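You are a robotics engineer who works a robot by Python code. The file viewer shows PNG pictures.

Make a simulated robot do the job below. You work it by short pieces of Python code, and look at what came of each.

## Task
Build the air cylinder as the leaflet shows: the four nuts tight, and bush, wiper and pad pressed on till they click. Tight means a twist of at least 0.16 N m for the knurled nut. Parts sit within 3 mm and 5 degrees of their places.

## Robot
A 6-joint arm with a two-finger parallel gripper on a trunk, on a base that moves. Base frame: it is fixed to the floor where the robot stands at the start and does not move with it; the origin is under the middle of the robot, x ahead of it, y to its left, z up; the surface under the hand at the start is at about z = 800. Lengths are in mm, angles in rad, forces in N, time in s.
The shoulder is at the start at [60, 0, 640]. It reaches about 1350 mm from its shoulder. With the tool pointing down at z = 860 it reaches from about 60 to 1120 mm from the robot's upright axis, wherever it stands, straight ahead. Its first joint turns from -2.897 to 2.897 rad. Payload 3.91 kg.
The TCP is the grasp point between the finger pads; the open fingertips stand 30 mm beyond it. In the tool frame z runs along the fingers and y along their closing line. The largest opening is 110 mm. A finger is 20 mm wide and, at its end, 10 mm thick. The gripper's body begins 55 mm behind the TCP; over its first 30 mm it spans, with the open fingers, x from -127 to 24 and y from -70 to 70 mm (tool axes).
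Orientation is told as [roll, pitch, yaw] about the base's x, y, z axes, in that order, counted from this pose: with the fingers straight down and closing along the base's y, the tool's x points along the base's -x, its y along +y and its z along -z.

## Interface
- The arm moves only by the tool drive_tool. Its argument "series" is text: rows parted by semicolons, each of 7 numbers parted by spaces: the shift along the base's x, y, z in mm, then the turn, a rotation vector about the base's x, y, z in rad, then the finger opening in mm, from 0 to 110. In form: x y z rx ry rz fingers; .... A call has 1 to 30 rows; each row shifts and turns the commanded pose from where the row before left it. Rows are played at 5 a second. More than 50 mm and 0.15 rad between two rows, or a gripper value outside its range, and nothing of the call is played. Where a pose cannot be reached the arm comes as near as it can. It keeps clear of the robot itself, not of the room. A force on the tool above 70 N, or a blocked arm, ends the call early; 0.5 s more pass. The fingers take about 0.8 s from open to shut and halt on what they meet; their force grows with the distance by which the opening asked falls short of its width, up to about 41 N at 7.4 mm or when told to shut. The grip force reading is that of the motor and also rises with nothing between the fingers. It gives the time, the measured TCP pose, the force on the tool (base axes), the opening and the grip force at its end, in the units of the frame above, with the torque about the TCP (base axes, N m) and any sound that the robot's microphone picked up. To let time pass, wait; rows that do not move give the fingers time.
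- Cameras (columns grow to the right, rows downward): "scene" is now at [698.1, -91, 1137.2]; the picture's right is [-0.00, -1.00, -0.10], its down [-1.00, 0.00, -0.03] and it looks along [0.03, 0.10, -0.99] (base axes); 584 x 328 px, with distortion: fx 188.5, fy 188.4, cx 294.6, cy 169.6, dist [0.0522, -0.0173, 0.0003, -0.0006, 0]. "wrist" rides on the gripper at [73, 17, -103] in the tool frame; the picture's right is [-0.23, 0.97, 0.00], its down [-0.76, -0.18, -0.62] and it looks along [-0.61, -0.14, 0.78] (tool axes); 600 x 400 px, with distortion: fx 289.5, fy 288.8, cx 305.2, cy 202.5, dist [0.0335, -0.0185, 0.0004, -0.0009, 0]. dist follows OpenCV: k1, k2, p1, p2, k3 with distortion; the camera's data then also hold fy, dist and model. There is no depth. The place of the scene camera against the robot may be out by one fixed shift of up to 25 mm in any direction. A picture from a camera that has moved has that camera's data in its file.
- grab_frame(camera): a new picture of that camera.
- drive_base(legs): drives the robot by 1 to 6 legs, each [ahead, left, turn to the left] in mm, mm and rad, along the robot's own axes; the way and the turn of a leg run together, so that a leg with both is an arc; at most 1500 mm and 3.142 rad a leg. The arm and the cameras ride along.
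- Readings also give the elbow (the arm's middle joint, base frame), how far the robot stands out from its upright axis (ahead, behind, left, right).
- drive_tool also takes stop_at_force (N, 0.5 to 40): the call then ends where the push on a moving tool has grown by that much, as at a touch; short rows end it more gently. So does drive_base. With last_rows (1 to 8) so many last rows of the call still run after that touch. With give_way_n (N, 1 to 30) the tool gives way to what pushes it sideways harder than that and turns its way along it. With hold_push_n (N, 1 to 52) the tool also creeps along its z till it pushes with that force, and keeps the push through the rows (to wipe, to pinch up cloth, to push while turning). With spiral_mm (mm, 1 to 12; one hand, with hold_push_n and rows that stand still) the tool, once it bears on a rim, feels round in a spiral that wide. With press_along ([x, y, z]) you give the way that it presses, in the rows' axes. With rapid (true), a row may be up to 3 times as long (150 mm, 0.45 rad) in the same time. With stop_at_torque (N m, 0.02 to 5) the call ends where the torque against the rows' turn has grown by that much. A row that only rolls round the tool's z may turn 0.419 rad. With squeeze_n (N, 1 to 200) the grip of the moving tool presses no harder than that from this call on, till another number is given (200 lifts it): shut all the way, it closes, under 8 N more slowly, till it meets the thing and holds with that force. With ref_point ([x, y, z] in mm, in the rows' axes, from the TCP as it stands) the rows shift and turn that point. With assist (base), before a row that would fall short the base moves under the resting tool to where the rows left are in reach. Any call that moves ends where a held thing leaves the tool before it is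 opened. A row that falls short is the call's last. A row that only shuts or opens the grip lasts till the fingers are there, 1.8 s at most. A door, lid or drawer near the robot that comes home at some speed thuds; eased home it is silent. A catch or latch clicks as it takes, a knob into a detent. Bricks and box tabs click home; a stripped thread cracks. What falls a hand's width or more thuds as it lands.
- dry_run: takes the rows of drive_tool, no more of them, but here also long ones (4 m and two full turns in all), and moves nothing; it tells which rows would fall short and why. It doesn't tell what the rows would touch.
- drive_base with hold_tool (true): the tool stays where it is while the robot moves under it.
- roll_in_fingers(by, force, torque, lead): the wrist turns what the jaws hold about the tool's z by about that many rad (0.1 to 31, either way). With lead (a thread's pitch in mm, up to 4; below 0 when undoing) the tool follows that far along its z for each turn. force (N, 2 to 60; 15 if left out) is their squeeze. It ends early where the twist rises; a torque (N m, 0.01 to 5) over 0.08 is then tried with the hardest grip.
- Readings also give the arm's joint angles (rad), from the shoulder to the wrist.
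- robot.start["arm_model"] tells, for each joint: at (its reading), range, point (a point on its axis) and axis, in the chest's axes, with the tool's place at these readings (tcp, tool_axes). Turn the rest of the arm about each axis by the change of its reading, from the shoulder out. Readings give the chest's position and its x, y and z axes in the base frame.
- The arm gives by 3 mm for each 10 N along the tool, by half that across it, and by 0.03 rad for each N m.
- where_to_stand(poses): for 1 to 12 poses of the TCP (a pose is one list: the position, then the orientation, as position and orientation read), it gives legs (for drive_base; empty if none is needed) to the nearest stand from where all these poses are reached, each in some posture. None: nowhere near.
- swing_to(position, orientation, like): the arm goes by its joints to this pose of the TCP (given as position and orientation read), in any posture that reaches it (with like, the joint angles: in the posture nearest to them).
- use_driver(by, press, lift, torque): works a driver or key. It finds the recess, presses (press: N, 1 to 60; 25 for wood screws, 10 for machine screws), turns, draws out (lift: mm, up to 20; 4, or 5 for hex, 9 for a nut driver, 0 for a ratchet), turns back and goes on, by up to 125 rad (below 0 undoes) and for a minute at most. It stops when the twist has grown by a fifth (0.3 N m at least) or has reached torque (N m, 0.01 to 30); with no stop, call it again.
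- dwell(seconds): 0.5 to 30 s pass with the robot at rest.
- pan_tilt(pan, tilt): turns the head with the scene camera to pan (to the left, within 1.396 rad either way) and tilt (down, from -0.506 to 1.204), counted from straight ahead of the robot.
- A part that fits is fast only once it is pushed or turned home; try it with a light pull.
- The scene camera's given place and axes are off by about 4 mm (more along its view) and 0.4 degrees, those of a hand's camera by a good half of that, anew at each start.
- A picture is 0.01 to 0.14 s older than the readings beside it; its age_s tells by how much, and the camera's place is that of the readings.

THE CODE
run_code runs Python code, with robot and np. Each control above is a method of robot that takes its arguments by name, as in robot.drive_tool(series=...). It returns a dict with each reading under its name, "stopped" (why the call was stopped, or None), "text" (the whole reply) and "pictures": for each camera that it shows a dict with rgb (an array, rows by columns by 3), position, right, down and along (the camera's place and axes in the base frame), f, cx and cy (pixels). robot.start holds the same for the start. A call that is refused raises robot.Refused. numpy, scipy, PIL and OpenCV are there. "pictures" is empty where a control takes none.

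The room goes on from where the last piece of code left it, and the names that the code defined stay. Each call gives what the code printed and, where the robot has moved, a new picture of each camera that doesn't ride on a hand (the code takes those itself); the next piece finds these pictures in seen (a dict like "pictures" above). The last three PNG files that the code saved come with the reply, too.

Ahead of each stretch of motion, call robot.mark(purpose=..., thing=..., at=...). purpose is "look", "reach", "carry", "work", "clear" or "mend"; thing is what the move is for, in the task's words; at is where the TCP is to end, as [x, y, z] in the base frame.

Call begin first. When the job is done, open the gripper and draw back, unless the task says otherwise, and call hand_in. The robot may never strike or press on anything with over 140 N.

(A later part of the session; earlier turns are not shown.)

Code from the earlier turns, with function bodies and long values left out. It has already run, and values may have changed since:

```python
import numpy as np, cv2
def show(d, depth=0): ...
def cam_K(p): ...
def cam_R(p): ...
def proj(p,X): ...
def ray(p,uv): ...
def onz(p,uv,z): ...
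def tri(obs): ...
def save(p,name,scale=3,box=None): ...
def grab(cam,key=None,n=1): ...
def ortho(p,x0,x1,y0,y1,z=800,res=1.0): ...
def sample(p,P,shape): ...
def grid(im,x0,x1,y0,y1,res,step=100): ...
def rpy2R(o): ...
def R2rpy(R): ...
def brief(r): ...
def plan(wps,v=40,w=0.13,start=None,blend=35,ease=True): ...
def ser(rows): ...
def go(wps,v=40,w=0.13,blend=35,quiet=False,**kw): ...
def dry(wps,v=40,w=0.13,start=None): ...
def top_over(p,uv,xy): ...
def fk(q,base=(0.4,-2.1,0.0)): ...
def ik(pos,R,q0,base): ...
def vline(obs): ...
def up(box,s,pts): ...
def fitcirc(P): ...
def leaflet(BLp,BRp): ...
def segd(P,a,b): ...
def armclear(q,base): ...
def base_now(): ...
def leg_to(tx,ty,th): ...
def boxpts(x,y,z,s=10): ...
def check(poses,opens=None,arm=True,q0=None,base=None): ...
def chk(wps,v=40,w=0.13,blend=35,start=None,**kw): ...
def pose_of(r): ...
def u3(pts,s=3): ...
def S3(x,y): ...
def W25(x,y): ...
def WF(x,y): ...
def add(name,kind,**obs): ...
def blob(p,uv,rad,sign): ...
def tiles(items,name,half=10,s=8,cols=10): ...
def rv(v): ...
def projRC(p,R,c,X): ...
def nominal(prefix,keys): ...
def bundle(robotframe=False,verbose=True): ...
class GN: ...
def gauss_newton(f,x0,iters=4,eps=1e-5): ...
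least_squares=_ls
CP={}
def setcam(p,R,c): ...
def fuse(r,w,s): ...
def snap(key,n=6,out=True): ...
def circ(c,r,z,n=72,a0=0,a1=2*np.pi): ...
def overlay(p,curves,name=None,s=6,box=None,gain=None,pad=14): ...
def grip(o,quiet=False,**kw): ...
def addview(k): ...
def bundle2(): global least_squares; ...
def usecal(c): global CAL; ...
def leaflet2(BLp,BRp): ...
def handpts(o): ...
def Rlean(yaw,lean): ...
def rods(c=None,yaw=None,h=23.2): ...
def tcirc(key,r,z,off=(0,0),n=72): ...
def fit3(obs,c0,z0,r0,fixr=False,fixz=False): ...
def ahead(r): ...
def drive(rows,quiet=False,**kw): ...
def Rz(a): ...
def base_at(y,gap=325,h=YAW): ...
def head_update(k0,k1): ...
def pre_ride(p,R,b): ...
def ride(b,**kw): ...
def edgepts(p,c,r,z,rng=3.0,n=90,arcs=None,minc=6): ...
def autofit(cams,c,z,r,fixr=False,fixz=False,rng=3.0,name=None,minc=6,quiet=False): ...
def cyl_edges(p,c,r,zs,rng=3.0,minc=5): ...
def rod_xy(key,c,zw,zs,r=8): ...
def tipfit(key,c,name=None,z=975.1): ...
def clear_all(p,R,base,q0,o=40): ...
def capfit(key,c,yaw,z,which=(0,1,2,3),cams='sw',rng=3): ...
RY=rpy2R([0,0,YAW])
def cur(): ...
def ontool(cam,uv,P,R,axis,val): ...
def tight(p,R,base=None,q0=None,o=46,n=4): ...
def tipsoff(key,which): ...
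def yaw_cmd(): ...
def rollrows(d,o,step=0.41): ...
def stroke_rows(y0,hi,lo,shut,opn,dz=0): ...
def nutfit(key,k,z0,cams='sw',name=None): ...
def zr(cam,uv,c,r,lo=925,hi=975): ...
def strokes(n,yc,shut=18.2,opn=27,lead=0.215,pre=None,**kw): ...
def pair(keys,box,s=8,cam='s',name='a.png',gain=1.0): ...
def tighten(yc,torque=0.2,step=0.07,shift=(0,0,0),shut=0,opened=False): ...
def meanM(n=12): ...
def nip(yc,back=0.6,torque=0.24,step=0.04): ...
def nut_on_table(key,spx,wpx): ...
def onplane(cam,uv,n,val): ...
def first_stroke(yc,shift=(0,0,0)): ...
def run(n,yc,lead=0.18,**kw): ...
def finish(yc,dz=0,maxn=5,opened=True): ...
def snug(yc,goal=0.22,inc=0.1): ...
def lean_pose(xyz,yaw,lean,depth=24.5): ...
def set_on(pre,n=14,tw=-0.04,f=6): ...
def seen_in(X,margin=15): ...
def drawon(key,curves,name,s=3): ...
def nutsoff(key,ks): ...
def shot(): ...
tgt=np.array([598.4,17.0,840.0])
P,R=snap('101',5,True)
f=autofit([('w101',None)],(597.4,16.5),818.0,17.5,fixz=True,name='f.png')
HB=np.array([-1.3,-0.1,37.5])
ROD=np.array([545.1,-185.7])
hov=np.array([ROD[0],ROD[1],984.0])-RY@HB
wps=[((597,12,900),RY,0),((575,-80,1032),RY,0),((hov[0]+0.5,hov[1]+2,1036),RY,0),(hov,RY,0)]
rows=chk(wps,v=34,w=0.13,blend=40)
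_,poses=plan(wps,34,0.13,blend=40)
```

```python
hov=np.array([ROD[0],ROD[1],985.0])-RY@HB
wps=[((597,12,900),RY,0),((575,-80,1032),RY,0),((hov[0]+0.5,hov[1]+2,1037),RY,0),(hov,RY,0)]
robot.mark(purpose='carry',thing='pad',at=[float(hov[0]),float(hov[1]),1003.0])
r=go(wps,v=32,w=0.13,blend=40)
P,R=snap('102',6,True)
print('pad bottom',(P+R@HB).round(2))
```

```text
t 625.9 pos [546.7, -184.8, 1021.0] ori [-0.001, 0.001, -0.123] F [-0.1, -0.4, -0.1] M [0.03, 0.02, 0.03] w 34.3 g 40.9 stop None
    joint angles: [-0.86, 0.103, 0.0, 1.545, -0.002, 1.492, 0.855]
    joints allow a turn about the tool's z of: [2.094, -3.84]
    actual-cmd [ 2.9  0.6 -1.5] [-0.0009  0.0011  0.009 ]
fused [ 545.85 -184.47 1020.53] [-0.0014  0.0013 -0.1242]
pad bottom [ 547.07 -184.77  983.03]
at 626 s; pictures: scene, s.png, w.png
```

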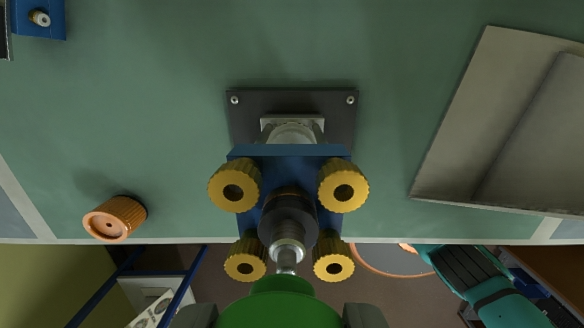

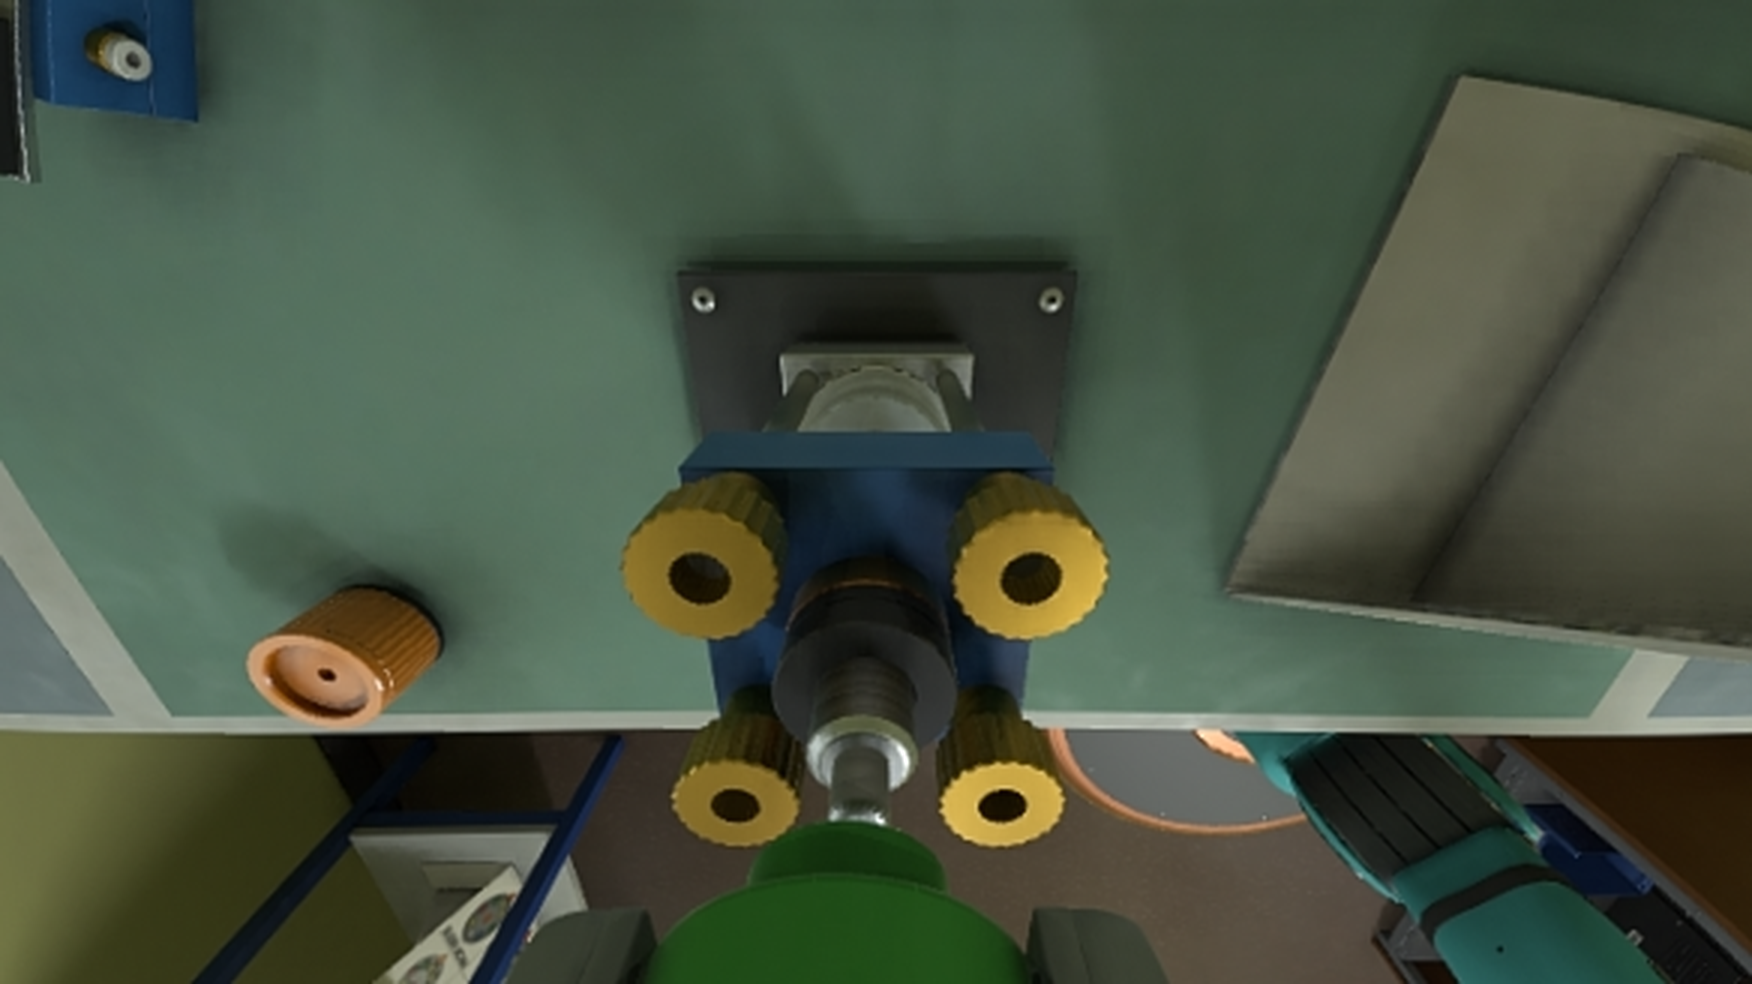

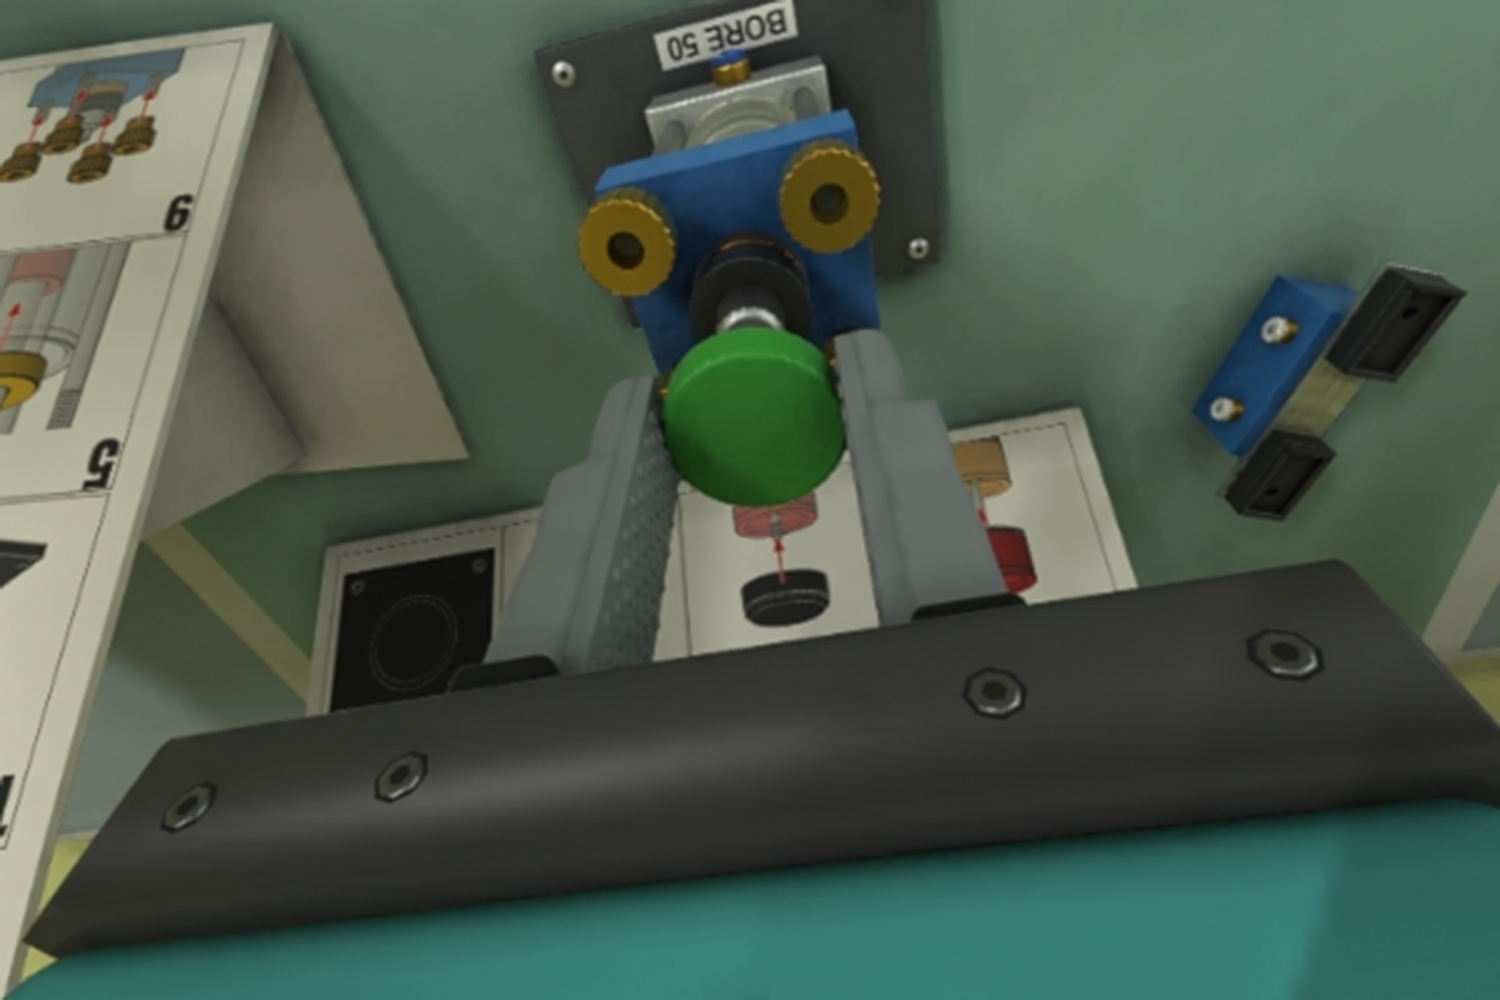

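```python
for k in range(4):
    cams=[('s102',None)]+([('w102',None)] if rods()[k][0]<545 else [])
    f_=autofit(cams,np.array(rods()[k]),955.4,4.17,fixz=(len(cams)==1),quiet=True,rng=2); print(k,np.round(rods()[k],2),np.round(f_[:2]-rods()[k],2),f_[2:].round(2),len(cams))
save(CP['s102'],'a.png',10,(200,215,380,328)); save(CP['w102'],'b.png',10,(245,85,365,215))
```

```text
0 [ 571.15 -165.56] [0.13 0.03] [955.4    4.22] 1
1 [ 565.04 -211.55] [ 0.22 -0.05] [955.4    4.22] 1
2 [ 525.16 -159.45] [ 0.35 -0.25] [955.59   4.18] 2
3 [ 519.05 -205.44] [ 0.38 -0.15] [955.51   4.13] 2
at 626 s; pictures: a.png, b.png
```

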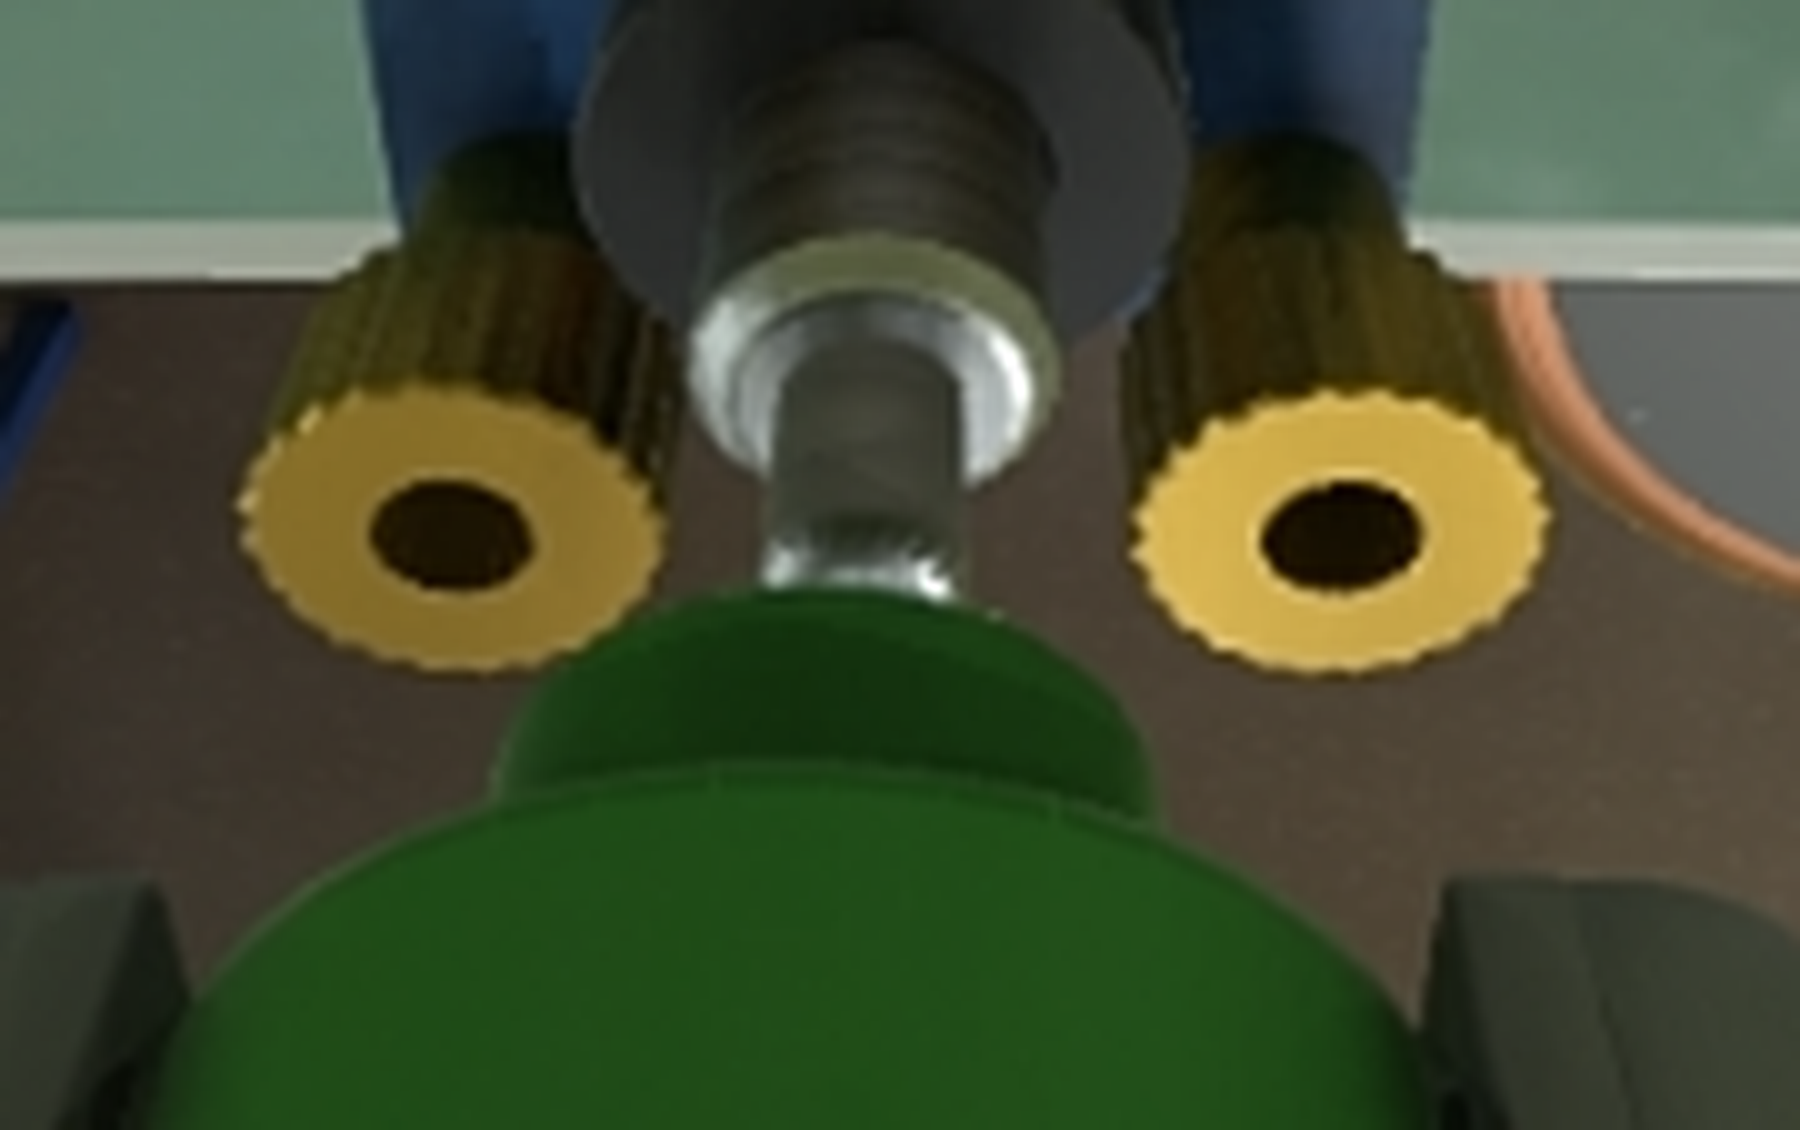

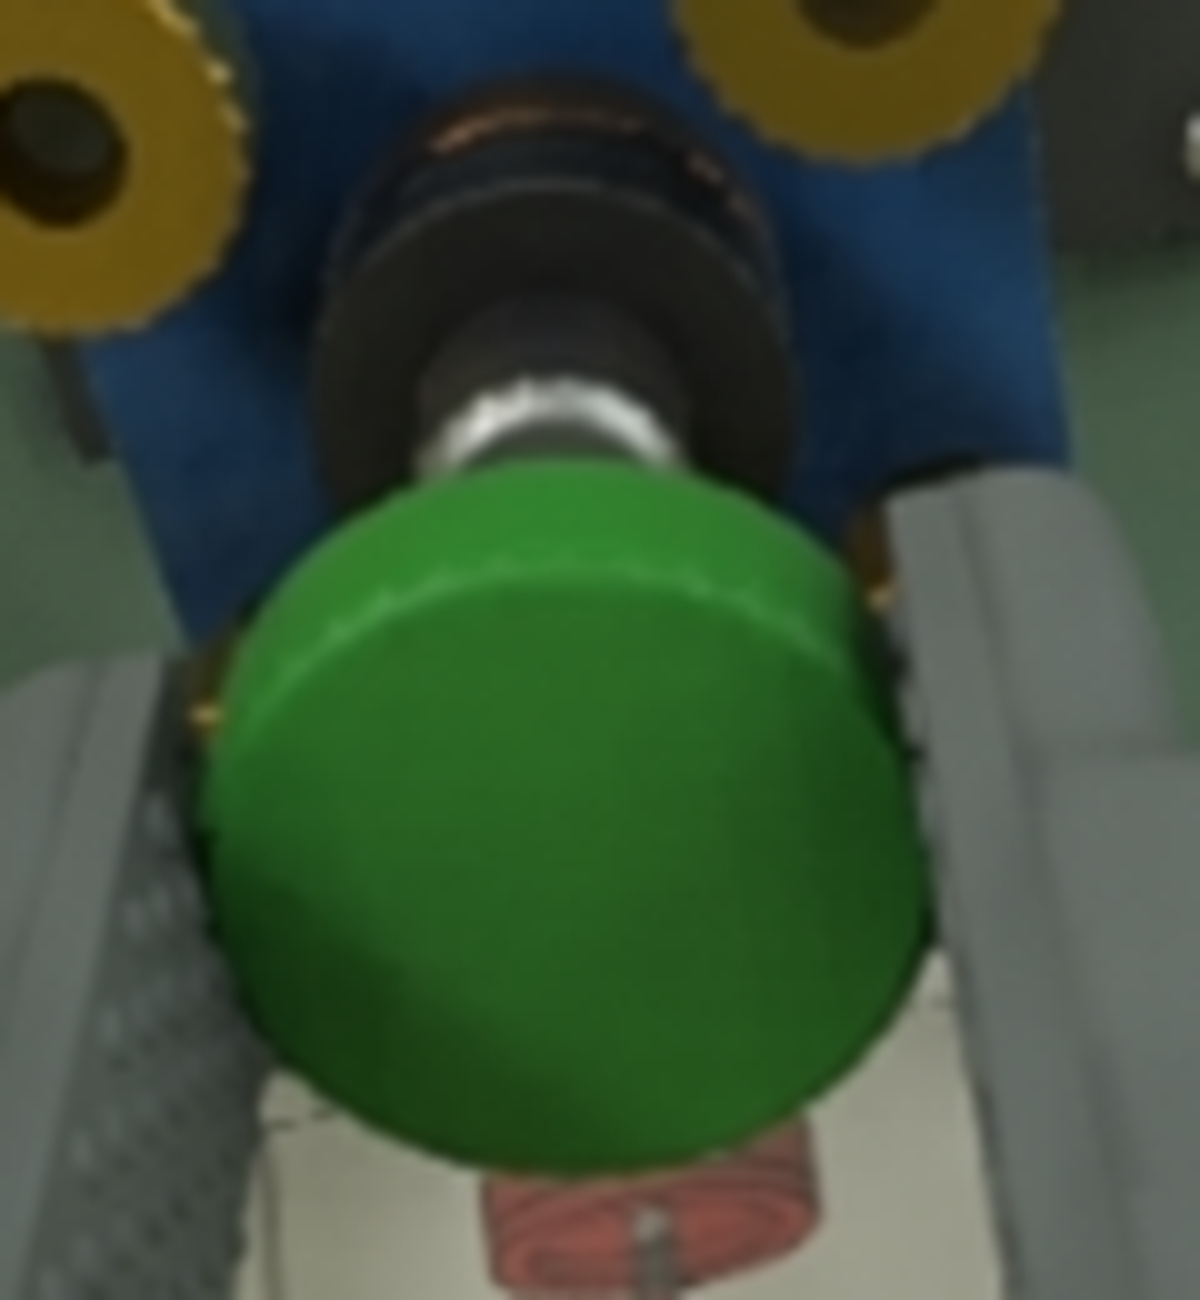

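```python
def padfit(key,P,R,show=None):
    b=P+R@HB; s,w=CP['s'+key],CP['w'+key]
    x=np.array([b[0],b[1],b[2]+8.5,17.8])
    for rg in (3,1.5,1.2):
        obs=[(s,edgepts(s,x[:2],x[3],x[2],rg,n=180,arcs=[(25,155)],minc=4)),(w,edgepts(w,x[:2],x[3],x[2],rg,n=180,arcs=[(35,155)],minc=6))]
        def f(y): return np.concatenate([np.linalg.norm(onz(p,uv,y[2])[:,:2]-y[:2],axis=1)-y[3] for p,uv in obs])
        so=least_squares(f,x,loss='cauchy',f_scale=0.2); x=so.x
    print('disc lower edge',x.round(2),np.median(abs(so.fun)).round(2),[len(o[1]) for o in obs],'tool',(R.T@(x[:3]-P)).round(2))
    if show:
        overlay(s,[circ(x[:2],x[3],x[2],60)],'a.png',8,(200,215,380,328)); overlay(w,[circ(x[:2],x[3],x[2],60)],'b.png',8,(245,85,365,215))
    return x
x=padfit('102',P,R,True)
A=lambda pts,b:np.array(b)+(np.array(pts)+0.5)/10-0.5
stem=A([(495,785),(530,715),(600,655),(700,605),(800,587),(900,590),(1000,617),(1080,665),(1130,725),(1152,790)],(200,215))
for zb in (x[2]-9,x[2]-8,x[2]-7):
    q=onz(CP['s102'],stem,zb)[:,:2]
    so=least_squares(lambda y:np.linalg.norm(q-y[:2],axis=1)-y[2],[547,-185,10]); print('stem',round(zb,1),so.x.round(2))
wp=autofit([('s102',None),('w102',[(10,170)])],(545.3,-185.6),953.5,14,rng=2.5); 
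sh=autofit([('s102',[(340,200)]),('w102',[(45,135)])],(545.3,-185.6),963.5,8,rng=2.5,name='f.png')
```

```text
disc lower edge [ 548.02 -185.09  991.52   18.1 ] 0.05 [11, 49] tool [-2.27 -0.31 29.01]
a.png box (200, 215, 380, 328) s 8
b.png box (245, 85, 365, 215) s 8
stem 982.5 [ 544.67 -184.22   11.09]
stem 983.5 [ 546.3  -184.54   10.82]
stem 984.5 [ 547.93 -184.86   10.55]
fit [ 544.78 -184.97  953.48   14.89] med 0.2 [73, 34]
fit [ 545.08 -185.03  965.16    7.8 ] med 0.06 [54, 21]
at 626 s; pictures: a.png, b.png, f.png
```

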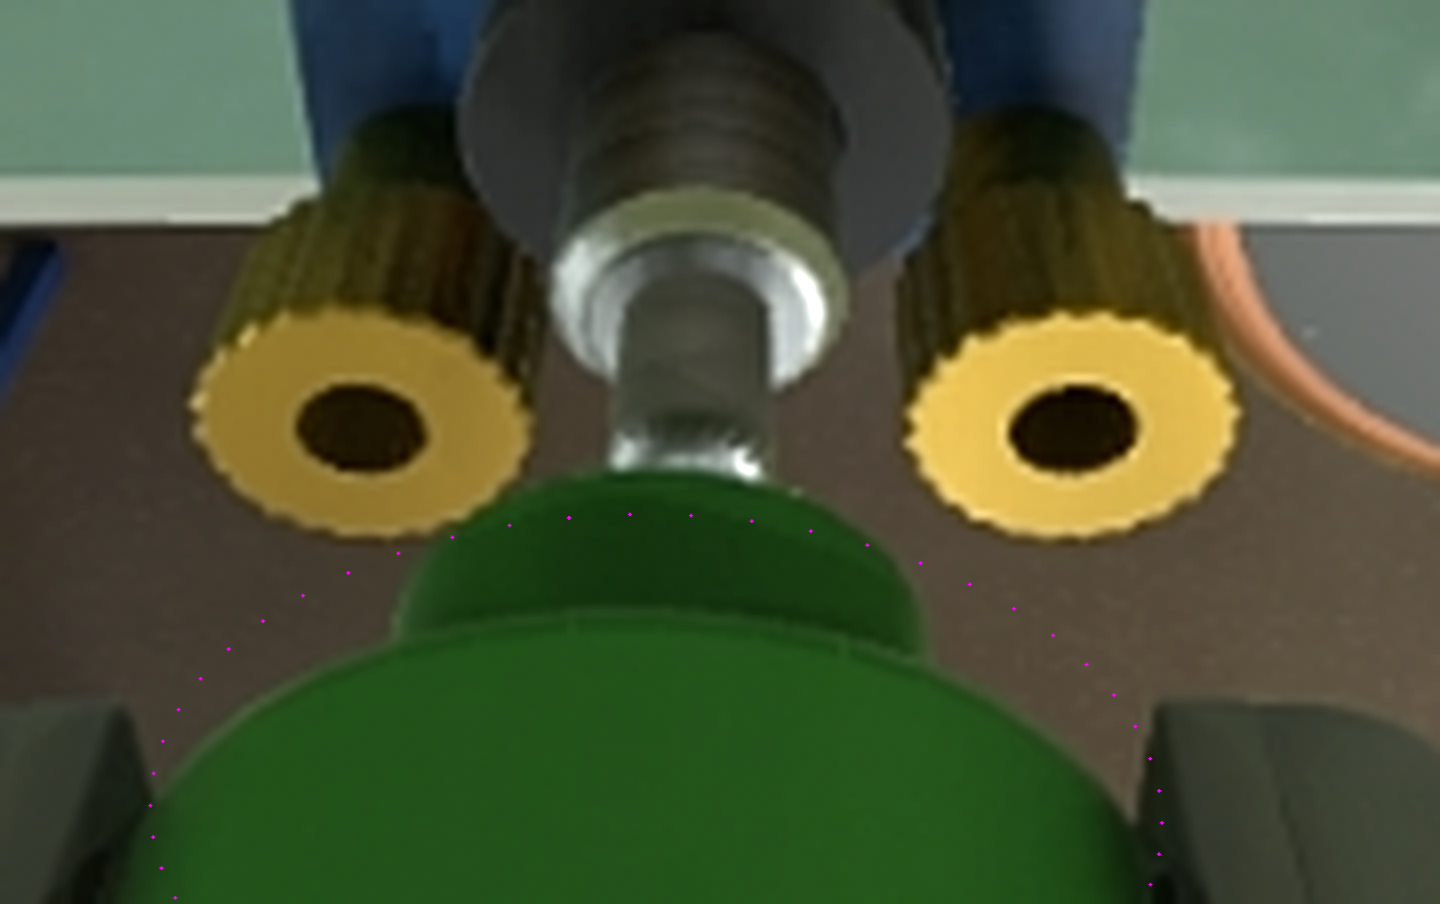

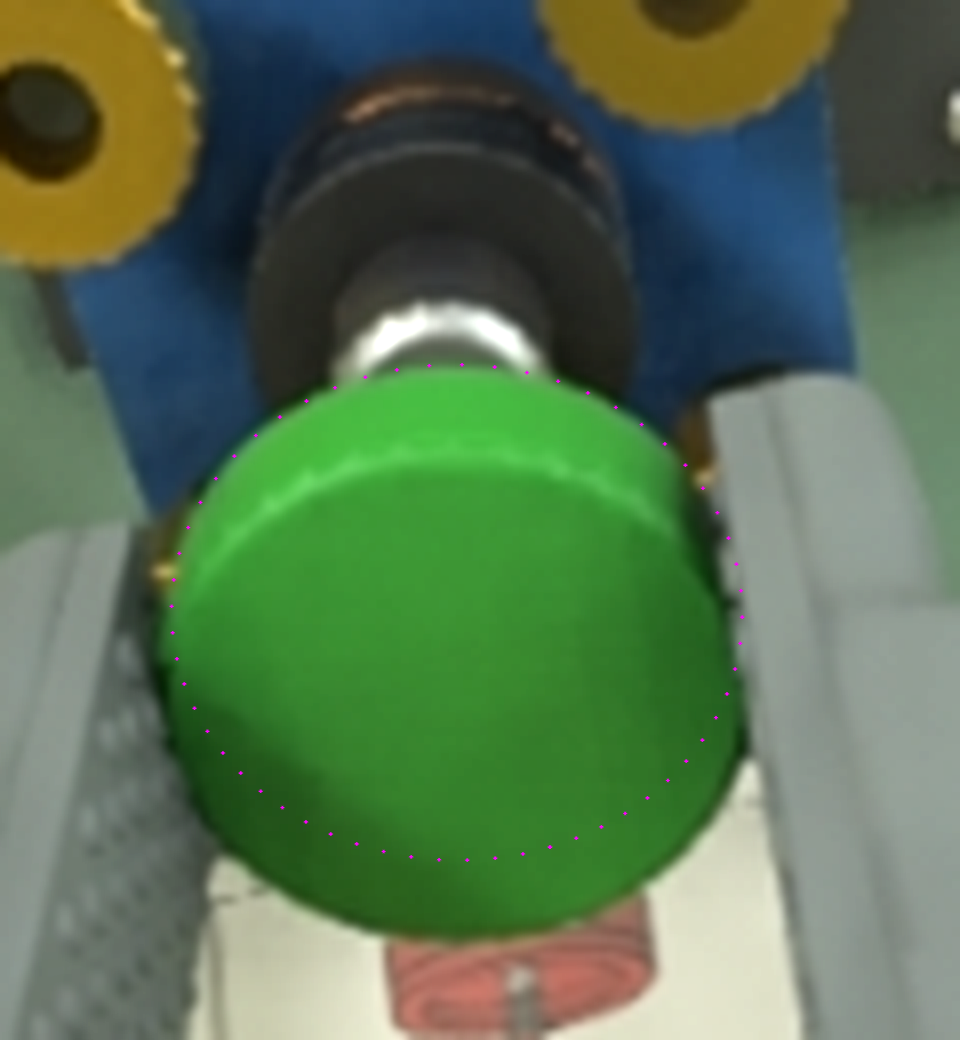

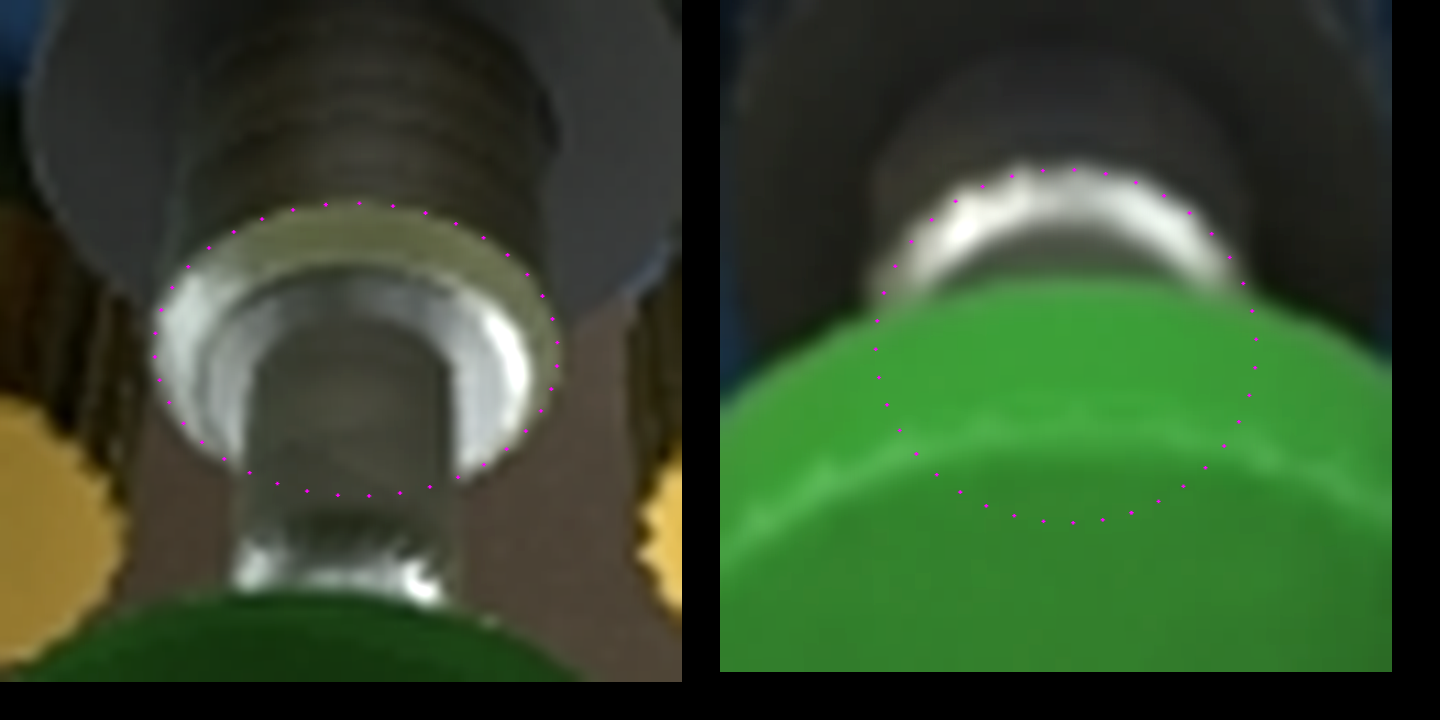

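```python
s,w=CP['s102'],CP['w102']
ds=A([(200,995),(300,905),(400,848),(500,807),(600,780),(700,764),(800,759),(900,767),(1000,785),(1100,812),(1200,850),(1300,915),(1400,1010)],(200,215))
dw=edgepts(w,x[:2],x[3],x[2],1.2,n=180,arcs=[(35,155)])
y=x.copy()
for it in range(3):
    obs=[(s,ds),(w,dw)]
    so=least_squares(lambda y:np.concatenate([np.linalg.norm(onz(p,uv,y[2])[:,:2]-y[:2],axis=1)-y[3] for p,uv in obs]),y,loss='cauchy',f_scale=0.2); y=so.x
    print(y.round(2),np.median(abs(so.fun)).round(2),len(ds),'tool',(R.T@(y[:3]-P)).round(2))
    ds=edgepts(s,y[:2],y[3],y[2],1.2,n=180,arcs=[(25,155)],minc=4)
# top rim (far silhouette in the wrist camera) with the same radius
for zt in (y[2]+7,y[2]+8,y[2]+9):
    uv=edgepts(w,y[:2],y[3],y[2]+8,3,n=180,arcs=[(225,315)]); q=onz(w,uv,zt)[:,:2]
    so=least_squares(lambda c:np.linalg.norm(q-c,axis=1)-y[3],y[:2]); print('top',round(zt,1),so.x.round(2))
for zb in (y[2]-11,y[2]-10,y[2]-9):
    q=onz(s,stem,zb)[:,:2]
    so=least_squares(lambda c:np.linalg.norm(q-c[:2],axis=1)-c[2],[547,-185,10]); print('stem',round(zb,1),so.x.round(2))
overlay(s,[circ(y[:2],y[3],y[2],60),circ(sh[:2],4,975.1,30),circ(sh[:2],4,966.5,30)],'a.png',8,(200,215,380,328));
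```

```text
[ 546.87 -184.65  993.54   17.78] 0.06 13 tool [-1.070e+00 -2.000e-02  2.699e+01]
[ 546.57 -184.57  992.97   17.35] 0.09 50 tool [-0.77  0.03 27.56]
[ 546.58 -184.58  992.99   17.37] 0.09 50 tool [-7.800e-01  2.000e-02  2.754e+01]
top 1000.0 [ 549.2  -185.56]
top 1001.0 [ 548.44 -185.28]
top 1002.0 [ 547.69 -184.99]
stem 982.0 [ 543.82 -184.05   11.24]
stem 983.0 [ 545.45 -184.37   10.96]
stem 984.0 [ 547.08 -184.69   10.69]
a.png box (200, 215, 380, 328) s 8
at 626 s; pictures: a.png
```

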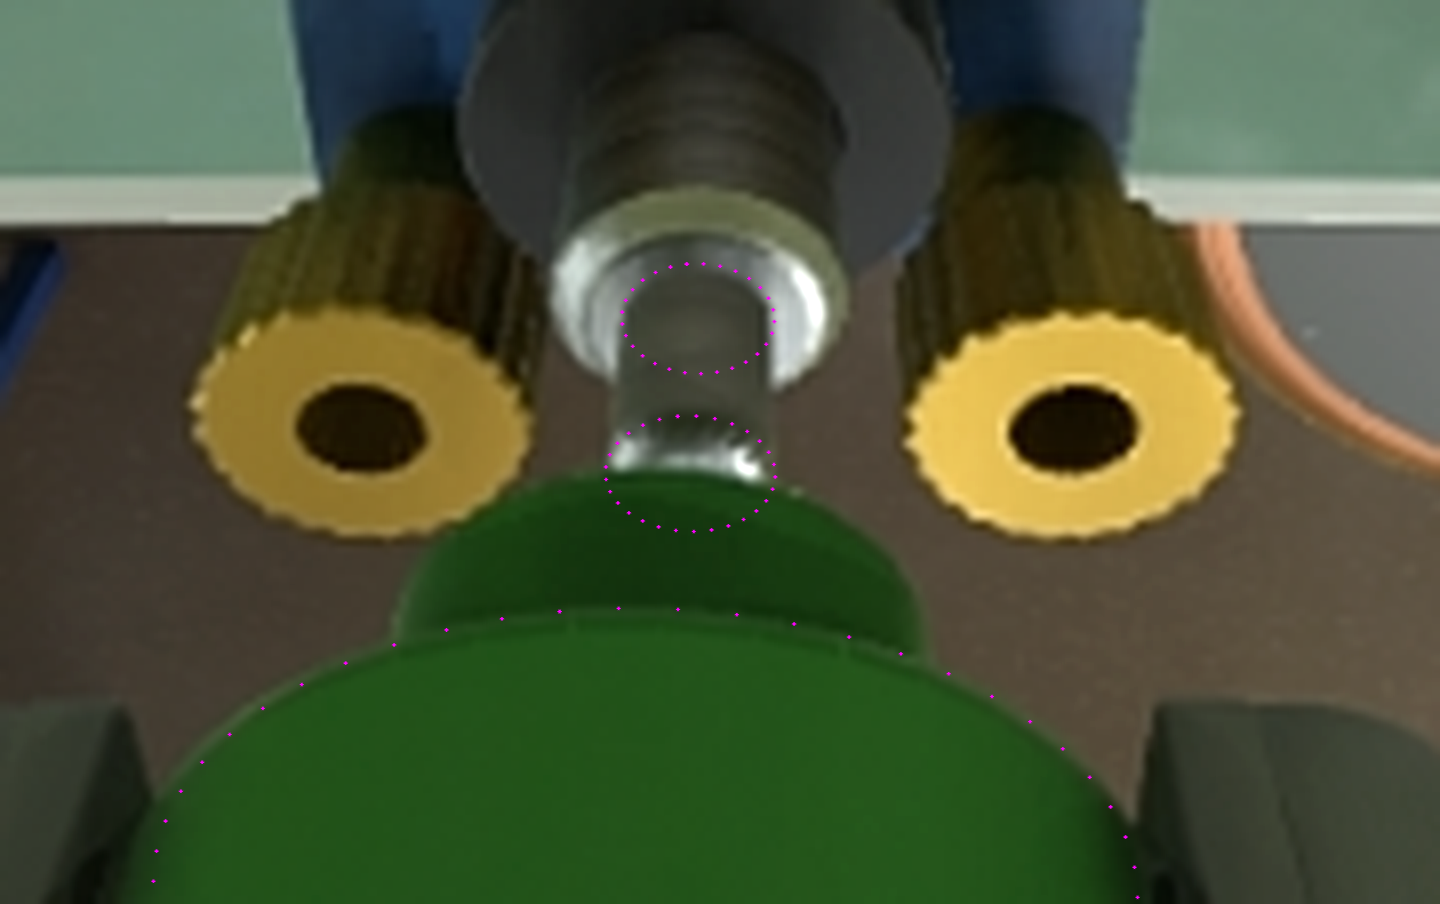

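```python
HB=np.array([-0.9,0.0,36.8])
def rodoff(key,P,R):
    sh=autofit([('s'+key,[(340,200)])],(545.1,-185.1),965.2,7.8,fixz=True,rng=2.5,quiet=True)
    o=[]
    for k in range(4):
        cams=[('s'+key,None)]+([('w'+key,None)] if rods()[k][0]<545 else [])
        try:
            f_=autofit(cams,np.array(rods()[k]),955.4,4.17,fixz=(len(cams)==1),quiet=True,rng=2); o.append(list(f_[:2]-rods()[k])+[f_[2]]); print(k,np.round(o[-1],2),round(f_[3],2),len(cams))
        except Exception as e: print(k,'no fit')
    b=P+R@HB; print('shoulder',sh.round(2),'pad bottom',b.round(2),'pad-shoulder',(b[:2]-sh[:2]).round(2)); return sh,np.array(o),b
robot.mark(purpose='carry',thing='pad',at=[544.2,-185.0,1003.0])
r=drive([[-0.5,-0.15,-1.5,0,0,0,0],[-0.5,-0.15,-1.8,0,0,0,0],[-0.2,0,-1.2,0,0,0,0]],stop_at_force=6)
P,R=snap('103',6,False)
sh,o,b=rodoff('103',P,R)
save(CP['s103'],'a.png',8,(200,200,380,328))
```

```text
t 627.0 pos [544.2, -184.5, 1014.3] ori [-0.001, 0.001, -0.123] F [0.1, 0.0, 0.0] M [0.0, 0.01, -0.02] w 34.3 g 41.0 stop None
    joint angles: [-0.864, 0.101, 0.0, 1.559, -0.002, 1.482, 0.859]
    joints allow a turn about the tool's z of: [2.094, -3.84]
    actual-cmd [ 1.6  1.2 -3.7] [-0.0009  0.0011  0.009 ]
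fused [ 543.97 -184.08 1014.87] [-0.0016  0.0008 -0.1239]
0 [ 3.700e-01 -1.800e-01  9.554e+02] 4.2 1
1 [ 4.800e-01 -1.800e-01  9.554e+02] 4.2 1
2 [ 5.8000e-01 -4.2000e-01  9.5552e+02] 4.16 2
3 [ 5.5000e-01 -3.3000e-01  9.5544e+02] 4.13 2
shoulder [ 545.53 -185.21  965.2     7.72] pad bottom [ 544.83 -184.24  978.07] pad-shoulder [-0.7   0.97]
at 627 s; pictures: scene, a.png
```

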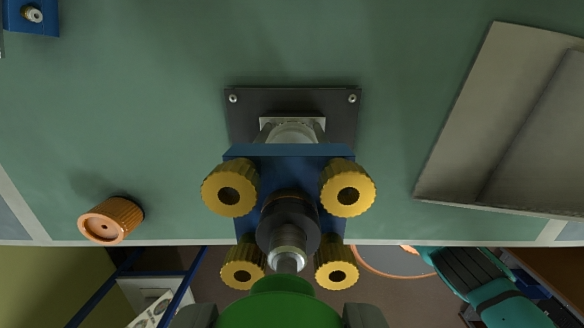

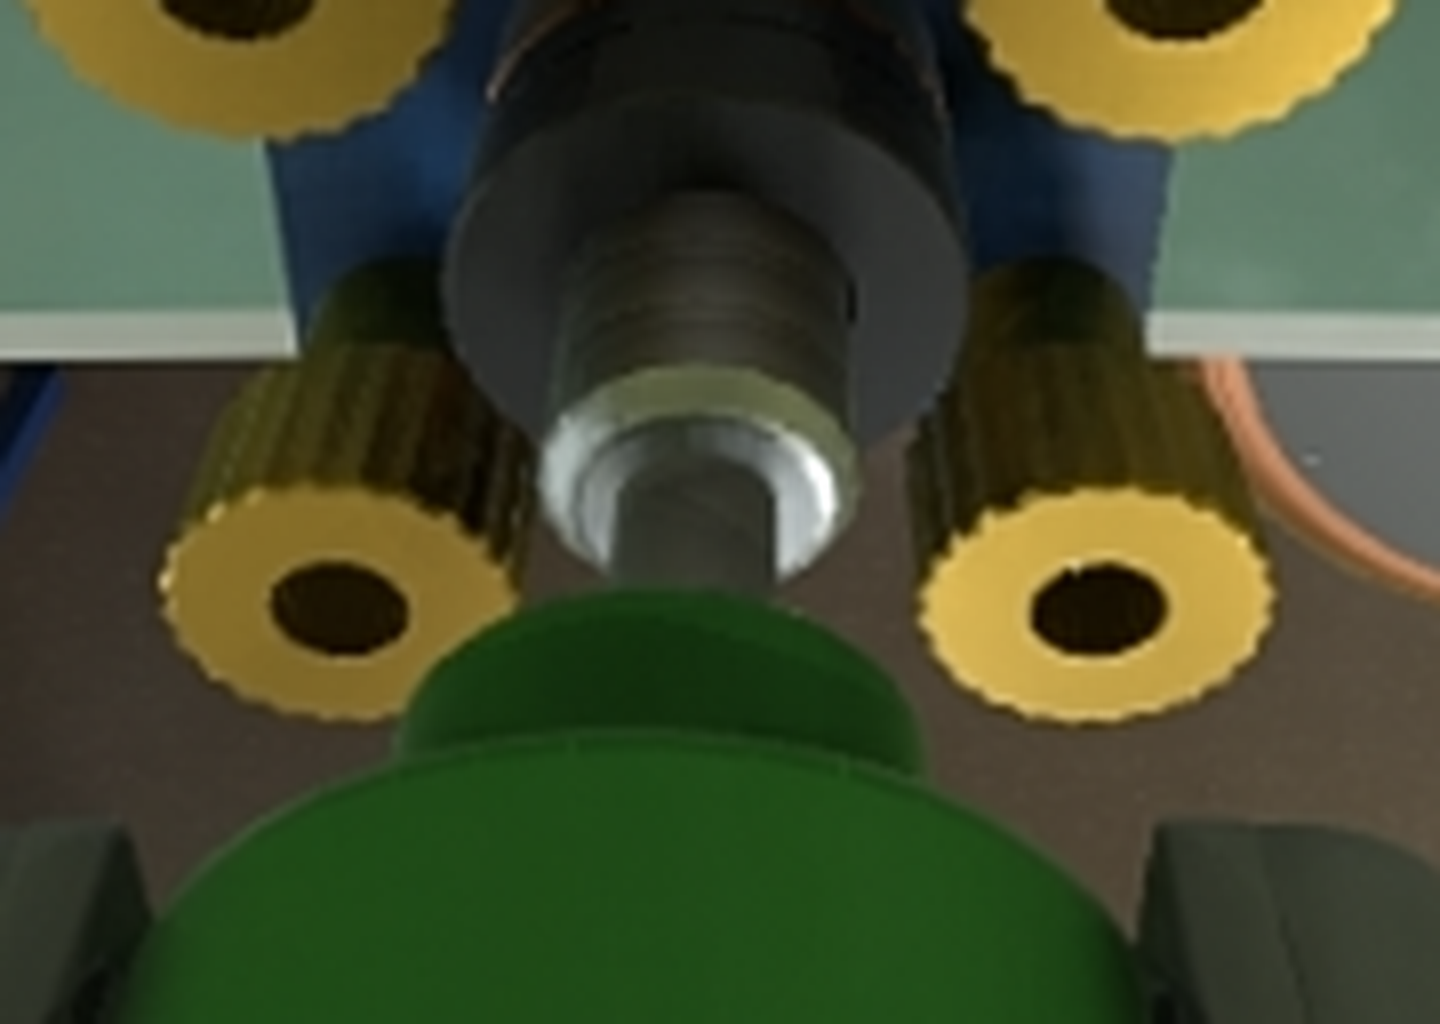

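```python
robot.mark(purpose='work',thing='pad',at=[544.5,-185.1,1003.0])
rows=[[0.3,-0.9,-0.4,0,0,0,0],[0.0,-0.4,-0.6,0,0,0,0]]+[[0,0,-1.2,0,0,-0.004,0]]*13
r=drive(rows,stop_at_force=14)
print(r.get('heard'), r['stopped'])
P,R=snap('104',6,False)
print('pad bottom',(P+R@HB).round(2))
save(CP['s104'],'a.png',6,(170,150,410,328)); save(CP['w104'],'b.png',5,(200,40,420,240))
```

```text
t 630.2 pos [544.7, -184.8, 1003.6] ori [0.001, -0.005, -0.177] F [5.1, 0.3, 12.1] M [0.04, -0.04, 0.05] w 34.3 g 41.0 stop None
    joint angles: [-0.864, 0.099, 0.0, 1.581, -0.003, 1.456, 0.908]
    joints allow a turn about the tool's z of: [2.094, -3.84]
    heard: snap
    actual-cmd [1.8 2.2 2.2] [ 0.0001 -0.0051  0.007 ]
snap None
fused [ 543.56 -185.21 1003.78] [ 0.0002 -0.0038 -0.1749]
pad bottom [ 544.59 -185.39  966.99]
at 630 s; pictures: scene, a.png, b.png
```

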